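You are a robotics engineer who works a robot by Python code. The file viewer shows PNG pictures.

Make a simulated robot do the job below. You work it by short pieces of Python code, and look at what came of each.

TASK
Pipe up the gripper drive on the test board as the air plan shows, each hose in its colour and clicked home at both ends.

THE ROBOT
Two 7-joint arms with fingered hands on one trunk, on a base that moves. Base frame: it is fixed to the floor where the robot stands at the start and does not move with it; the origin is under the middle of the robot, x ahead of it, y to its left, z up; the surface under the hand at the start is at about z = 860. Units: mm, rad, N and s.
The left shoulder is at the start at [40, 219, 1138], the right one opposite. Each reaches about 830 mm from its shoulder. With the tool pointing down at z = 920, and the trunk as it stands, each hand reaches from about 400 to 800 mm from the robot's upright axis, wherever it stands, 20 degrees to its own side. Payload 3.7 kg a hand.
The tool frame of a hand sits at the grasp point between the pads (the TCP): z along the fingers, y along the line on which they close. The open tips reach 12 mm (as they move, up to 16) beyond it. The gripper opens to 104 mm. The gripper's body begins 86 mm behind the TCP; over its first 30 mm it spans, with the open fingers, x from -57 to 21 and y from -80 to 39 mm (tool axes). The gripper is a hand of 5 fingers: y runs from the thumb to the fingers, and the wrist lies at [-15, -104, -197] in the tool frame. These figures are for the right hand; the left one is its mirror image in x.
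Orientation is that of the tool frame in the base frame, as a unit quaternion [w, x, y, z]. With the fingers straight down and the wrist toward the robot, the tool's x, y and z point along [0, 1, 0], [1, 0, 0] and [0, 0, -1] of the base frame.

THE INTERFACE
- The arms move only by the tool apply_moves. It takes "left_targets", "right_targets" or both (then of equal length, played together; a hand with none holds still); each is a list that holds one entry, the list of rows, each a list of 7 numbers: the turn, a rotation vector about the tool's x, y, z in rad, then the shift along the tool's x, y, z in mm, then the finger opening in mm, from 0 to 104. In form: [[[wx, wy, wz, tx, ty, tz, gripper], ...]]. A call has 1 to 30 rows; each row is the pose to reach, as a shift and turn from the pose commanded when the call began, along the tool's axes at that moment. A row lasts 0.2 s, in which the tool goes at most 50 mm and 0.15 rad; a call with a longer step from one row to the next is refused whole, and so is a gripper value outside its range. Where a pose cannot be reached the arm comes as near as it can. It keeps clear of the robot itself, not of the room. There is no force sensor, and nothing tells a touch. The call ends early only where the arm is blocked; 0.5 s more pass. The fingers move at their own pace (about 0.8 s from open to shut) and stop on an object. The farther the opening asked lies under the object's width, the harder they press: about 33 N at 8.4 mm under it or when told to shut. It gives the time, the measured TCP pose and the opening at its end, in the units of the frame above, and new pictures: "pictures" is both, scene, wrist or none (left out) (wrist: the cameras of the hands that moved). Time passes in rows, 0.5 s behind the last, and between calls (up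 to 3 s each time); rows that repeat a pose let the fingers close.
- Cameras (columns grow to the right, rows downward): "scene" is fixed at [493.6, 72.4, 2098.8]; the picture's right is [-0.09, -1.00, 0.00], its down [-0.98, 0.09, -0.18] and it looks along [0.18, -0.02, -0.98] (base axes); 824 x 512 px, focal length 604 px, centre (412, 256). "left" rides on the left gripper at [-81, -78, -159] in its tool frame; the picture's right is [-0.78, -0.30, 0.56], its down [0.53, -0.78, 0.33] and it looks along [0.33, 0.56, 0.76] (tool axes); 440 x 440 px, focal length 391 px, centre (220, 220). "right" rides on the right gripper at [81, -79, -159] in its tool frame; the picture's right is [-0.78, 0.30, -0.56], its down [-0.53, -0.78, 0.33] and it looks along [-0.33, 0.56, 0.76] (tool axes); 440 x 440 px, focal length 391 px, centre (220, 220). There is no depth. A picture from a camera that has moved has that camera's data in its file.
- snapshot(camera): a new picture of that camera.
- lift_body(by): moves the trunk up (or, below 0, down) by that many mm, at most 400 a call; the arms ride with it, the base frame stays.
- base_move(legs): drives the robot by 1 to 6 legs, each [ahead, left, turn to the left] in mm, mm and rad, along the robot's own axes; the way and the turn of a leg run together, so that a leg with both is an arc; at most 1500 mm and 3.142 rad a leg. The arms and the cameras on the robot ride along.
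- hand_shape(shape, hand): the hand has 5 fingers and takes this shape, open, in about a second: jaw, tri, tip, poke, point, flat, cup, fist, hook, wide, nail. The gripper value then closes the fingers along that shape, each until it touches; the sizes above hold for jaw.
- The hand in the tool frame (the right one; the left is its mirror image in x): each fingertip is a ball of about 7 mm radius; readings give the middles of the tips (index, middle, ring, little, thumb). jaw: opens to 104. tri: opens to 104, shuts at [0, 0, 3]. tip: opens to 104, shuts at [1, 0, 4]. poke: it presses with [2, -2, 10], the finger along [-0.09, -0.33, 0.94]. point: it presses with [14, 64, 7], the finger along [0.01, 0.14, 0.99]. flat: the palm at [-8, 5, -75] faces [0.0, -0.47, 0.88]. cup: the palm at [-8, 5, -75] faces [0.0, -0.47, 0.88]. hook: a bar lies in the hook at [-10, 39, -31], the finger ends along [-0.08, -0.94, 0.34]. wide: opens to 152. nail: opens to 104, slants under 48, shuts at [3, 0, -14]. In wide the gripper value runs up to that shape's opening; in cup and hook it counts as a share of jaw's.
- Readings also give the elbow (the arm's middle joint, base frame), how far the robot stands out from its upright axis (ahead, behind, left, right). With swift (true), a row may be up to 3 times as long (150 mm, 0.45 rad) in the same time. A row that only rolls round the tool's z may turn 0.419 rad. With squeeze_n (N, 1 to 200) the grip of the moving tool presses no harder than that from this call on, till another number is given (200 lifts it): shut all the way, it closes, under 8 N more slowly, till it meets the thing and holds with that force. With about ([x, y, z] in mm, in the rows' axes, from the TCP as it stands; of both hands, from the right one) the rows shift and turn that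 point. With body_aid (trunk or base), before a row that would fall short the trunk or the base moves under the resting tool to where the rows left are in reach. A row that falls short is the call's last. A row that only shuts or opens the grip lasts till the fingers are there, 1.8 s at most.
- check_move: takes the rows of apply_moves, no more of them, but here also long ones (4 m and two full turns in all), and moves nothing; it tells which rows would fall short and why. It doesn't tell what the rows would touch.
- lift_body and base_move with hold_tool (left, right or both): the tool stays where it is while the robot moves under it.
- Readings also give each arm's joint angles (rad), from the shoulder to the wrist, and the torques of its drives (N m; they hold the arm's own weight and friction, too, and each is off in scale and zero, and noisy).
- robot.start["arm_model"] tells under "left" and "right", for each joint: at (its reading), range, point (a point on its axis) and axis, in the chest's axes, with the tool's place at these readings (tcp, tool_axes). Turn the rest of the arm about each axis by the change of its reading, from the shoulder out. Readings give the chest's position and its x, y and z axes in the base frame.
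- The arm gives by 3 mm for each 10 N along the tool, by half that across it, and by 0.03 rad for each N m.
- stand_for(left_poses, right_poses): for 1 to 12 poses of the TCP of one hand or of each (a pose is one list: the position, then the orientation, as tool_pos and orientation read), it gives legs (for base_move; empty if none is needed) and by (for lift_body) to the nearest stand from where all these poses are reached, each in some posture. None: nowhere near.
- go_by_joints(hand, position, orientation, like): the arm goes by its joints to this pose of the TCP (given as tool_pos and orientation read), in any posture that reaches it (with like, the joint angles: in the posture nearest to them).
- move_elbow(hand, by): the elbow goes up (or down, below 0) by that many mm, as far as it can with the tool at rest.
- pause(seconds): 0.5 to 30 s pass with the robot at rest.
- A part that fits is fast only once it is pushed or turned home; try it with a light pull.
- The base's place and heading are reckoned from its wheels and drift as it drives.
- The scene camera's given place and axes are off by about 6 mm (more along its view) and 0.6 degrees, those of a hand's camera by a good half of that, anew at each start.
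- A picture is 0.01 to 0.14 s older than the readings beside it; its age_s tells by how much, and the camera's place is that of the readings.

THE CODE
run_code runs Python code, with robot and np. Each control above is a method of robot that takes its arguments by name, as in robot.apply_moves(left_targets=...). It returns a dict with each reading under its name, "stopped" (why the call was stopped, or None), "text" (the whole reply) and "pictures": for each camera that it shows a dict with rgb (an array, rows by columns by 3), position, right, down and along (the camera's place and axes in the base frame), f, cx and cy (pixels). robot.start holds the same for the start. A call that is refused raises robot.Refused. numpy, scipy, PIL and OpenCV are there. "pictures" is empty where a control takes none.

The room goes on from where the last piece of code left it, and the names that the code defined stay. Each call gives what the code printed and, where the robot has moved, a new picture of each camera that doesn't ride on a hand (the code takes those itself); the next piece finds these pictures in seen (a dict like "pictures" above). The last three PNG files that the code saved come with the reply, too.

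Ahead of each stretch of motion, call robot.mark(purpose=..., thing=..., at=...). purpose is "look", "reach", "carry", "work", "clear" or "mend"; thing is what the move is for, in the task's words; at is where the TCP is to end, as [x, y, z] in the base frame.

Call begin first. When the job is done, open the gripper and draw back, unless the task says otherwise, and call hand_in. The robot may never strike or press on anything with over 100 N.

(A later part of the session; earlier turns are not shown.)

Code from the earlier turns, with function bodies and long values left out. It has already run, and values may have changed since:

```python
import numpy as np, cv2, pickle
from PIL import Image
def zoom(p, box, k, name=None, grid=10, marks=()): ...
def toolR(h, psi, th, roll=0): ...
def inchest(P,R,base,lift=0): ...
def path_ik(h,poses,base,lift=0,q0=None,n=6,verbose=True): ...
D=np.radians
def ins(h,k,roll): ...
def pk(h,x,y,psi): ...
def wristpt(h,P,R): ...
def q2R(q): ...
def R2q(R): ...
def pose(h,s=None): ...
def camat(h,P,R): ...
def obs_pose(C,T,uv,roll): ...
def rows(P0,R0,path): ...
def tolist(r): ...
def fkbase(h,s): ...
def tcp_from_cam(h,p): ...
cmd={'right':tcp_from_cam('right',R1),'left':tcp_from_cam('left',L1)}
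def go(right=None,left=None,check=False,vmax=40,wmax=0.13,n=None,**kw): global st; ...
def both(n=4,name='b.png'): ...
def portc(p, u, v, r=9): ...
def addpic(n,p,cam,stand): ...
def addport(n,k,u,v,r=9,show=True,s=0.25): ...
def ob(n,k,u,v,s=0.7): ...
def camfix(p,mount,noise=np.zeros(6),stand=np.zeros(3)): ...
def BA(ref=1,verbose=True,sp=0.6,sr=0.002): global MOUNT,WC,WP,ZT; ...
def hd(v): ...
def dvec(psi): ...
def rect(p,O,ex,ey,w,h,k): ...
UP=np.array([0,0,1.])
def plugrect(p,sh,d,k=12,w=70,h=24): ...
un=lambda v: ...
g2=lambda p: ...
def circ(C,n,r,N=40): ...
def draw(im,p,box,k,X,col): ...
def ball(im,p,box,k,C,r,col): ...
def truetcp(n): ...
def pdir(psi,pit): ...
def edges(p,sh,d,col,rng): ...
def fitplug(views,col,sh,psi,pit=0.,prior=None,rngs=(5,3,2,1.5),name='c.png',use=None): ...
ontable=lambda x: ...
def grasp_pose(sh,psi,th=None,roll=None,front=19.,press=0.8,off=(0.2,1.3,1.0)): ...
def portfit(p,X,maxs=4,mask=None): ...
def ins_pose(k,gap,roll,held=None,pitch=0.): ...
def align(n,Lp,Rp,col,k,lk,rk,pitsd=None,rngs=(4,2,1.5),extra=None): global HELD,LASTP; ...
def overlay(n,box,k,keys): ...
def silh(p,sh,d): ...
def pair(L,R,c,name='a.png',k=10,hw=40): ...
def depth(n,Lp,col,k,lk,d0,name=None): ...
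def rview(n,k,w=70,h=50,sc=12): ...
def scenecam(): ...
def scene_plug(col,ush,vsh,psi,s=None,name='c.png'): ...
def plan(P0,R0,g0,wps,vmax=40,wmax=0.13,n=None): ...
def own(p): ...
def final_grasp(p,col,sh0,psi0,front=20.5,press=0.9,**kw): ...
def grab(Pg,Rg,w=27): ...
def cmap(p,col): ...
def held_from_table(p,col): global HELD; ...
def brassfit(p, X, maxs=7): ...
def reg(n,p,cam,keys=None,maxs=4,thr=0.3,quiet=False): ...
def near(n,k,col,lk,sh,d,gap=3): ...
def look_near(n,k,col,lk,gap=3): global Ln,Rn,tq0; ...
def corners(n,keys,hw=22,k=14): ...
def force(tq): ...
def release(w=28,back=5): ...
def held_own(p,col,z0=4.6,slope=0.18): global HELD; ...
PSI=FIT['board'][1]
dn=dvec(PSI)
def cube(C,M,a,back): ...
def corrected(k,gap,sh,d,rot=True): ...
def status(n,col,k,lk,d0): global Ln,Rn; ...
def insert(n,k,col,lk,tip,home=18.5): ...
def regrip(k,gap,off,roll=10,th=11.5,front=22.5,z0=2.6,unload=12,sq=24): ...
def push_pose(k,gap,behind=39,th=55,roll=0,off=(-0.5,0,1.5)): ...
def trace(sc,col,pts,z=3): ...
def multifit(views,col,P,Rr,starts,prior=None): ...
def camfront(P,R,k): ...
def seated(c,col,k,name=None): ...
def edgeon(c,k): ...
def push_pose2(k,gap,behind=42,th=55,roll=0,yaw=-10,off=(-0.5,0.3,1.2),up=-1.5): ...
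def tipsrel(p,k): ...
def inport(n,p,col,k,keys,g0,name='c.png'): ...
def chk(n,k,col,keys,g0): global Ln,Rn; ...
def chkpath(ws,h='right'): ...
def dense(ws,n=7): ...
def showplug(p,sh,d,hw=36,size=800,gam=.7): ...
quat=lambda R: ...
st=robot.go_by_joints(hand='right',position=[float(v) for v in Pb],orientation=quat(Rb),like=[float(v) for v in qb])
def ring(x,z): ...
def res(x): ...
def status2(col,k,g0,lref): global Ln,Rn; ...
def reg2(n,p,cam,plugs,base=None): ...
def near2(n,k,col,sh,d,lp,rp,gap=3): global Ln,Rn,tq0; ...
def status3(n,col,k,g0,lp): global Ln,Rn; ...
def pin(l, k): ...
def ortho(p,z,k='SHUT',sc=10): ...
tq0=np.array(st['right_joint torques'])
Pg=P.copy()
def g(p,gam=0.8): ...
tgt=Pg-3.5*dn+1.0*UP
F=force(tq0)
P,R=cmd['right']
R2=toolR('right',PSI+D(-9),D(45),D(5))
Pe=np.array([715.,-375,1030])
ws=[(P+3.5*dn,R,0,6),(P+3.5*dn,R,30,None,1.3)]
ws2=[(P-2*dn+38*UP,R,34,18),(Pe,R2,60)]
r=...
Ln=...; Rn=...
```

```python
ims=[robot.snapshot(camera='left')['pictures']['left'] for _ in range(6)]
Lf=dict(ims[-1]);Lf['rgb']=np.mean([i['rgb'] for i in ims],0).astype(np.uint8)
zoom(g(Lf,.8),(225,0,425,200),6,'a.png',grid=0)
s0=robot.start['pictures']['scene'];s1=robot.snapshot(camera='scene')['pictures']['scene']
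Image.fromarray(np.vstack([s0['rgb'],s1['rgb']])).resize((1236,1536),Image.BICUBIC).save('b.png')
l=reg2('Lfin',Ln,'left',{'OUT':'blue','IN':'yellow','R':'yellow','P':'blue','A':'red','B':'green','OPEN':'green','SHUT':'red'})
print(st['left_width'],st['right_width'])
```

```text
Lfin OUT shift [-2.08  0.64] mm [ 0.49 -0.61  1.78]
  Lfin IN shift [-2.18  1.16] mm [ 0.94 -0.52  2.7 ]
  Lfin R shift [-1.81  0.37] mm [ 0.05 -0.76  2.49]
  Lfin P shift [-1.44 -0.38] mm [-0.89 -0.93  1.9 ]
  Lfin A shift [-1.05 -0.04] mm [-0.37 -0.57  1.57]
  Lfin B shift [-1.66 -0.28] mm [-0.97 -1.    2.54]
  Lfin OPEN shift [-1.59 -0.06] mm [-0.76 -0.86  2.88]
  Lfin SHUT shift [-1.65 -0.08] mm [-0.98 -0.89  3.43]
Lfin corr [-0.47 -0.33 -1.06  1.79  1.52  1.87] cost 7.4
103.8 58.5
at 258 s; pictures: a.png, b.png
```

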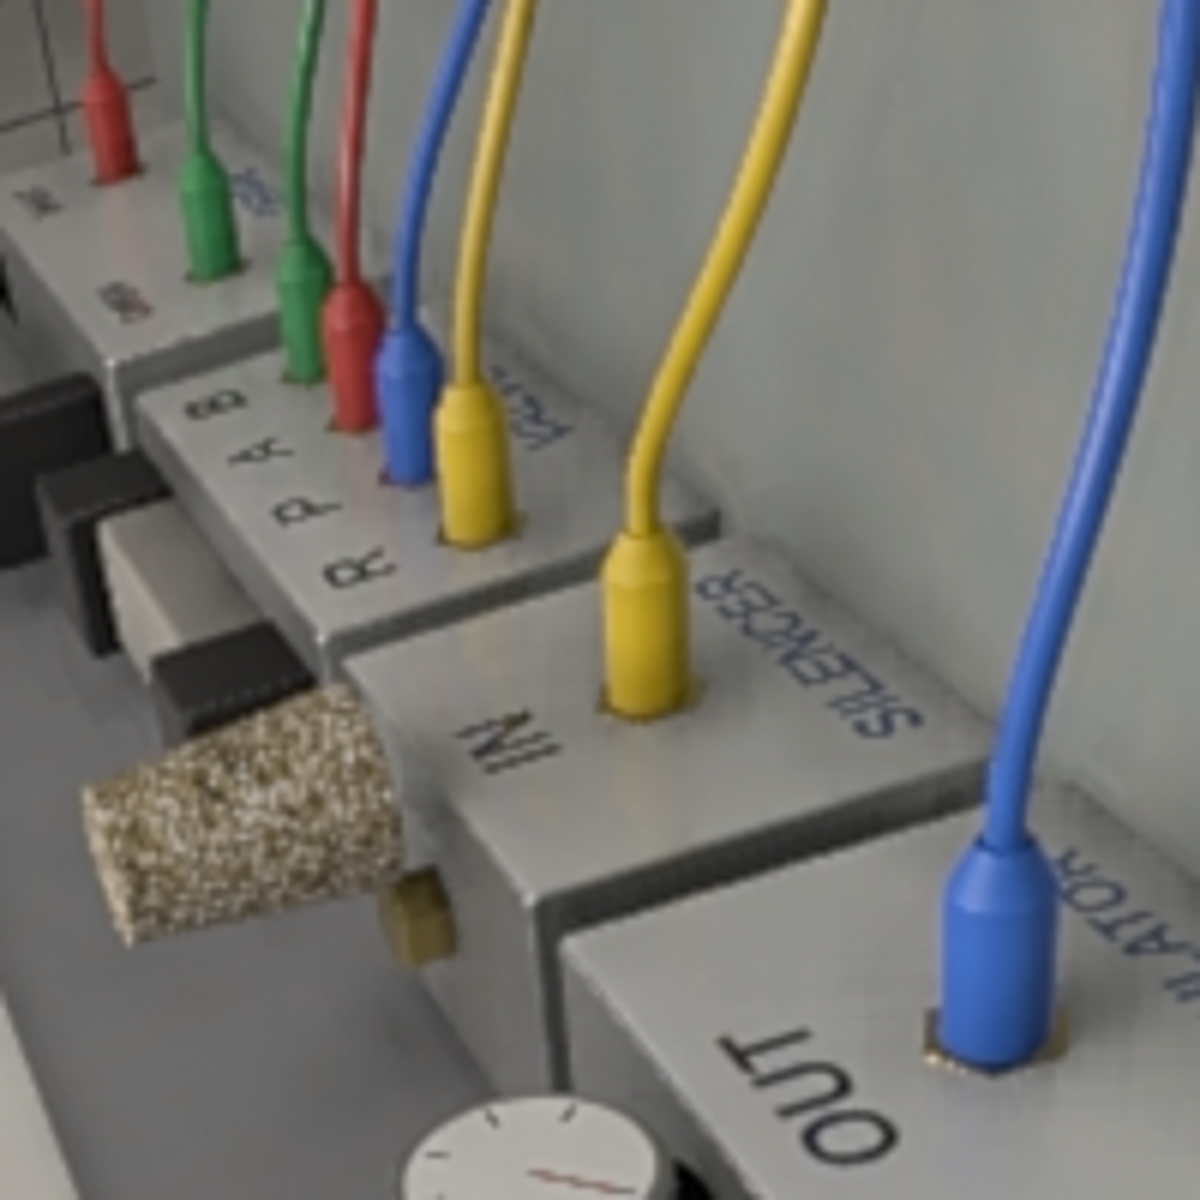

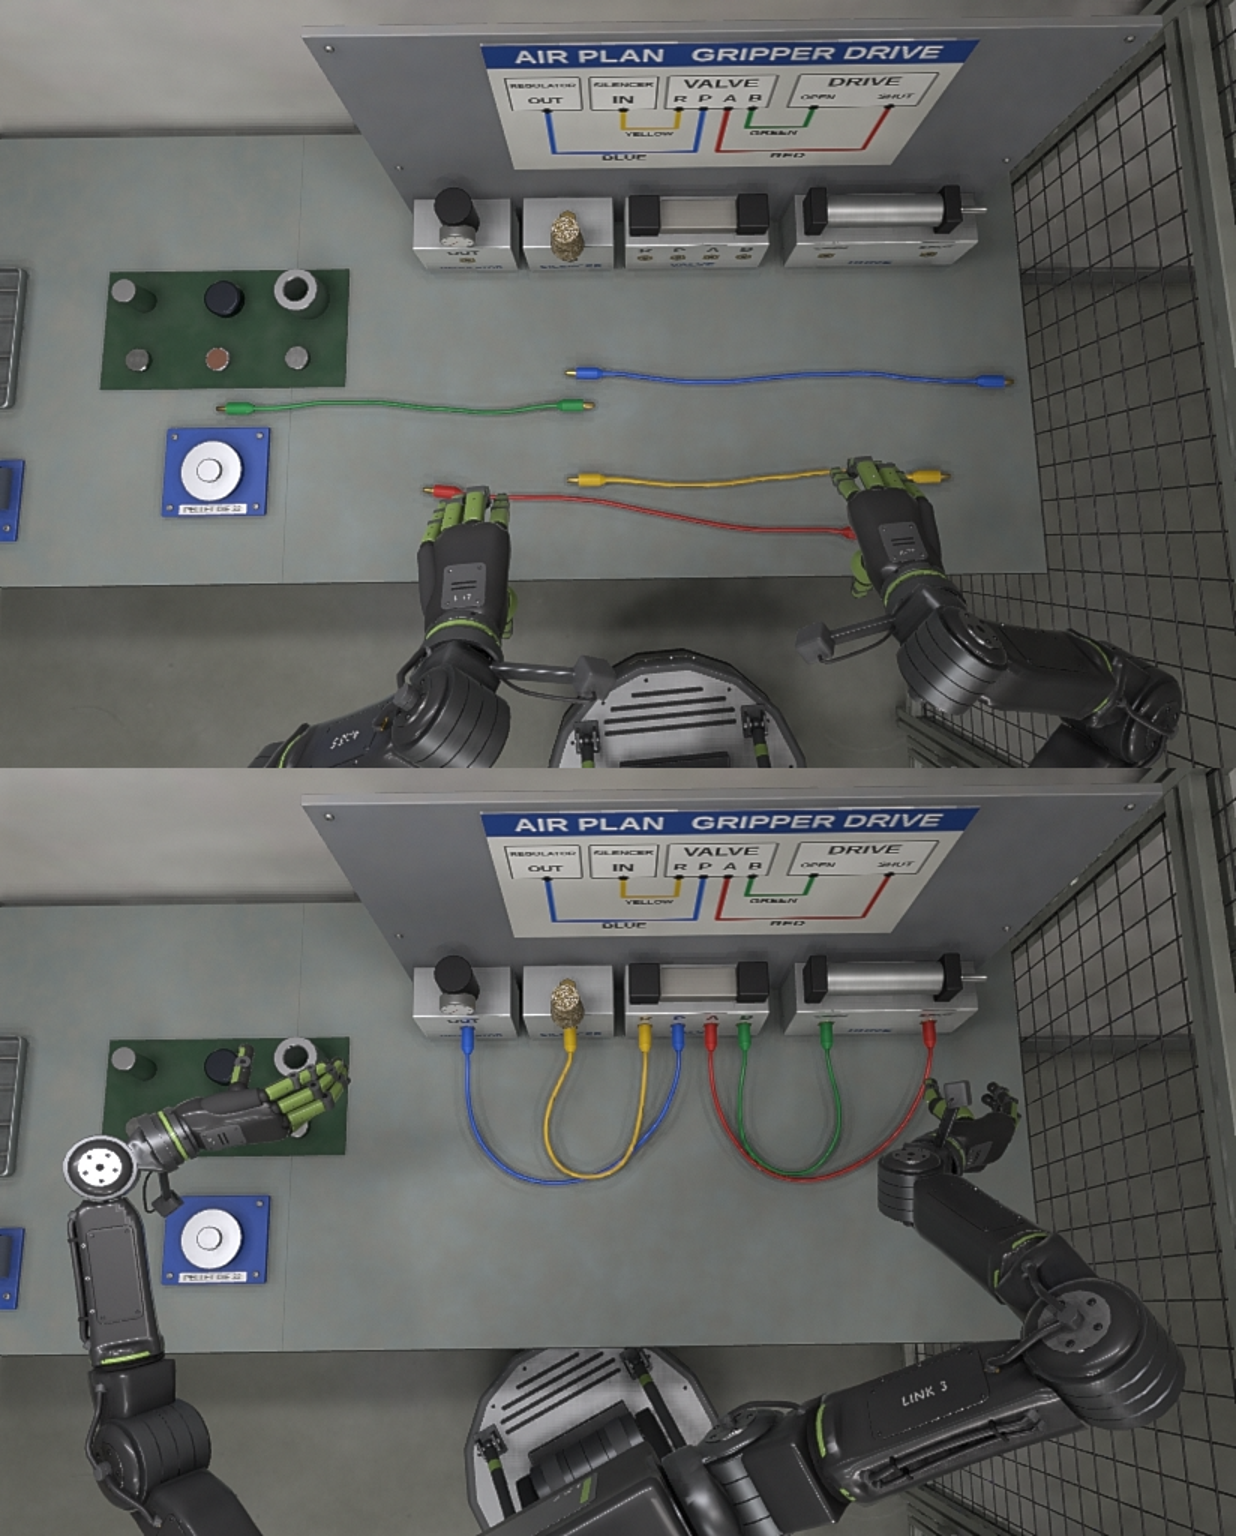

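Request:
hand_in()

```text
Handed in.
```

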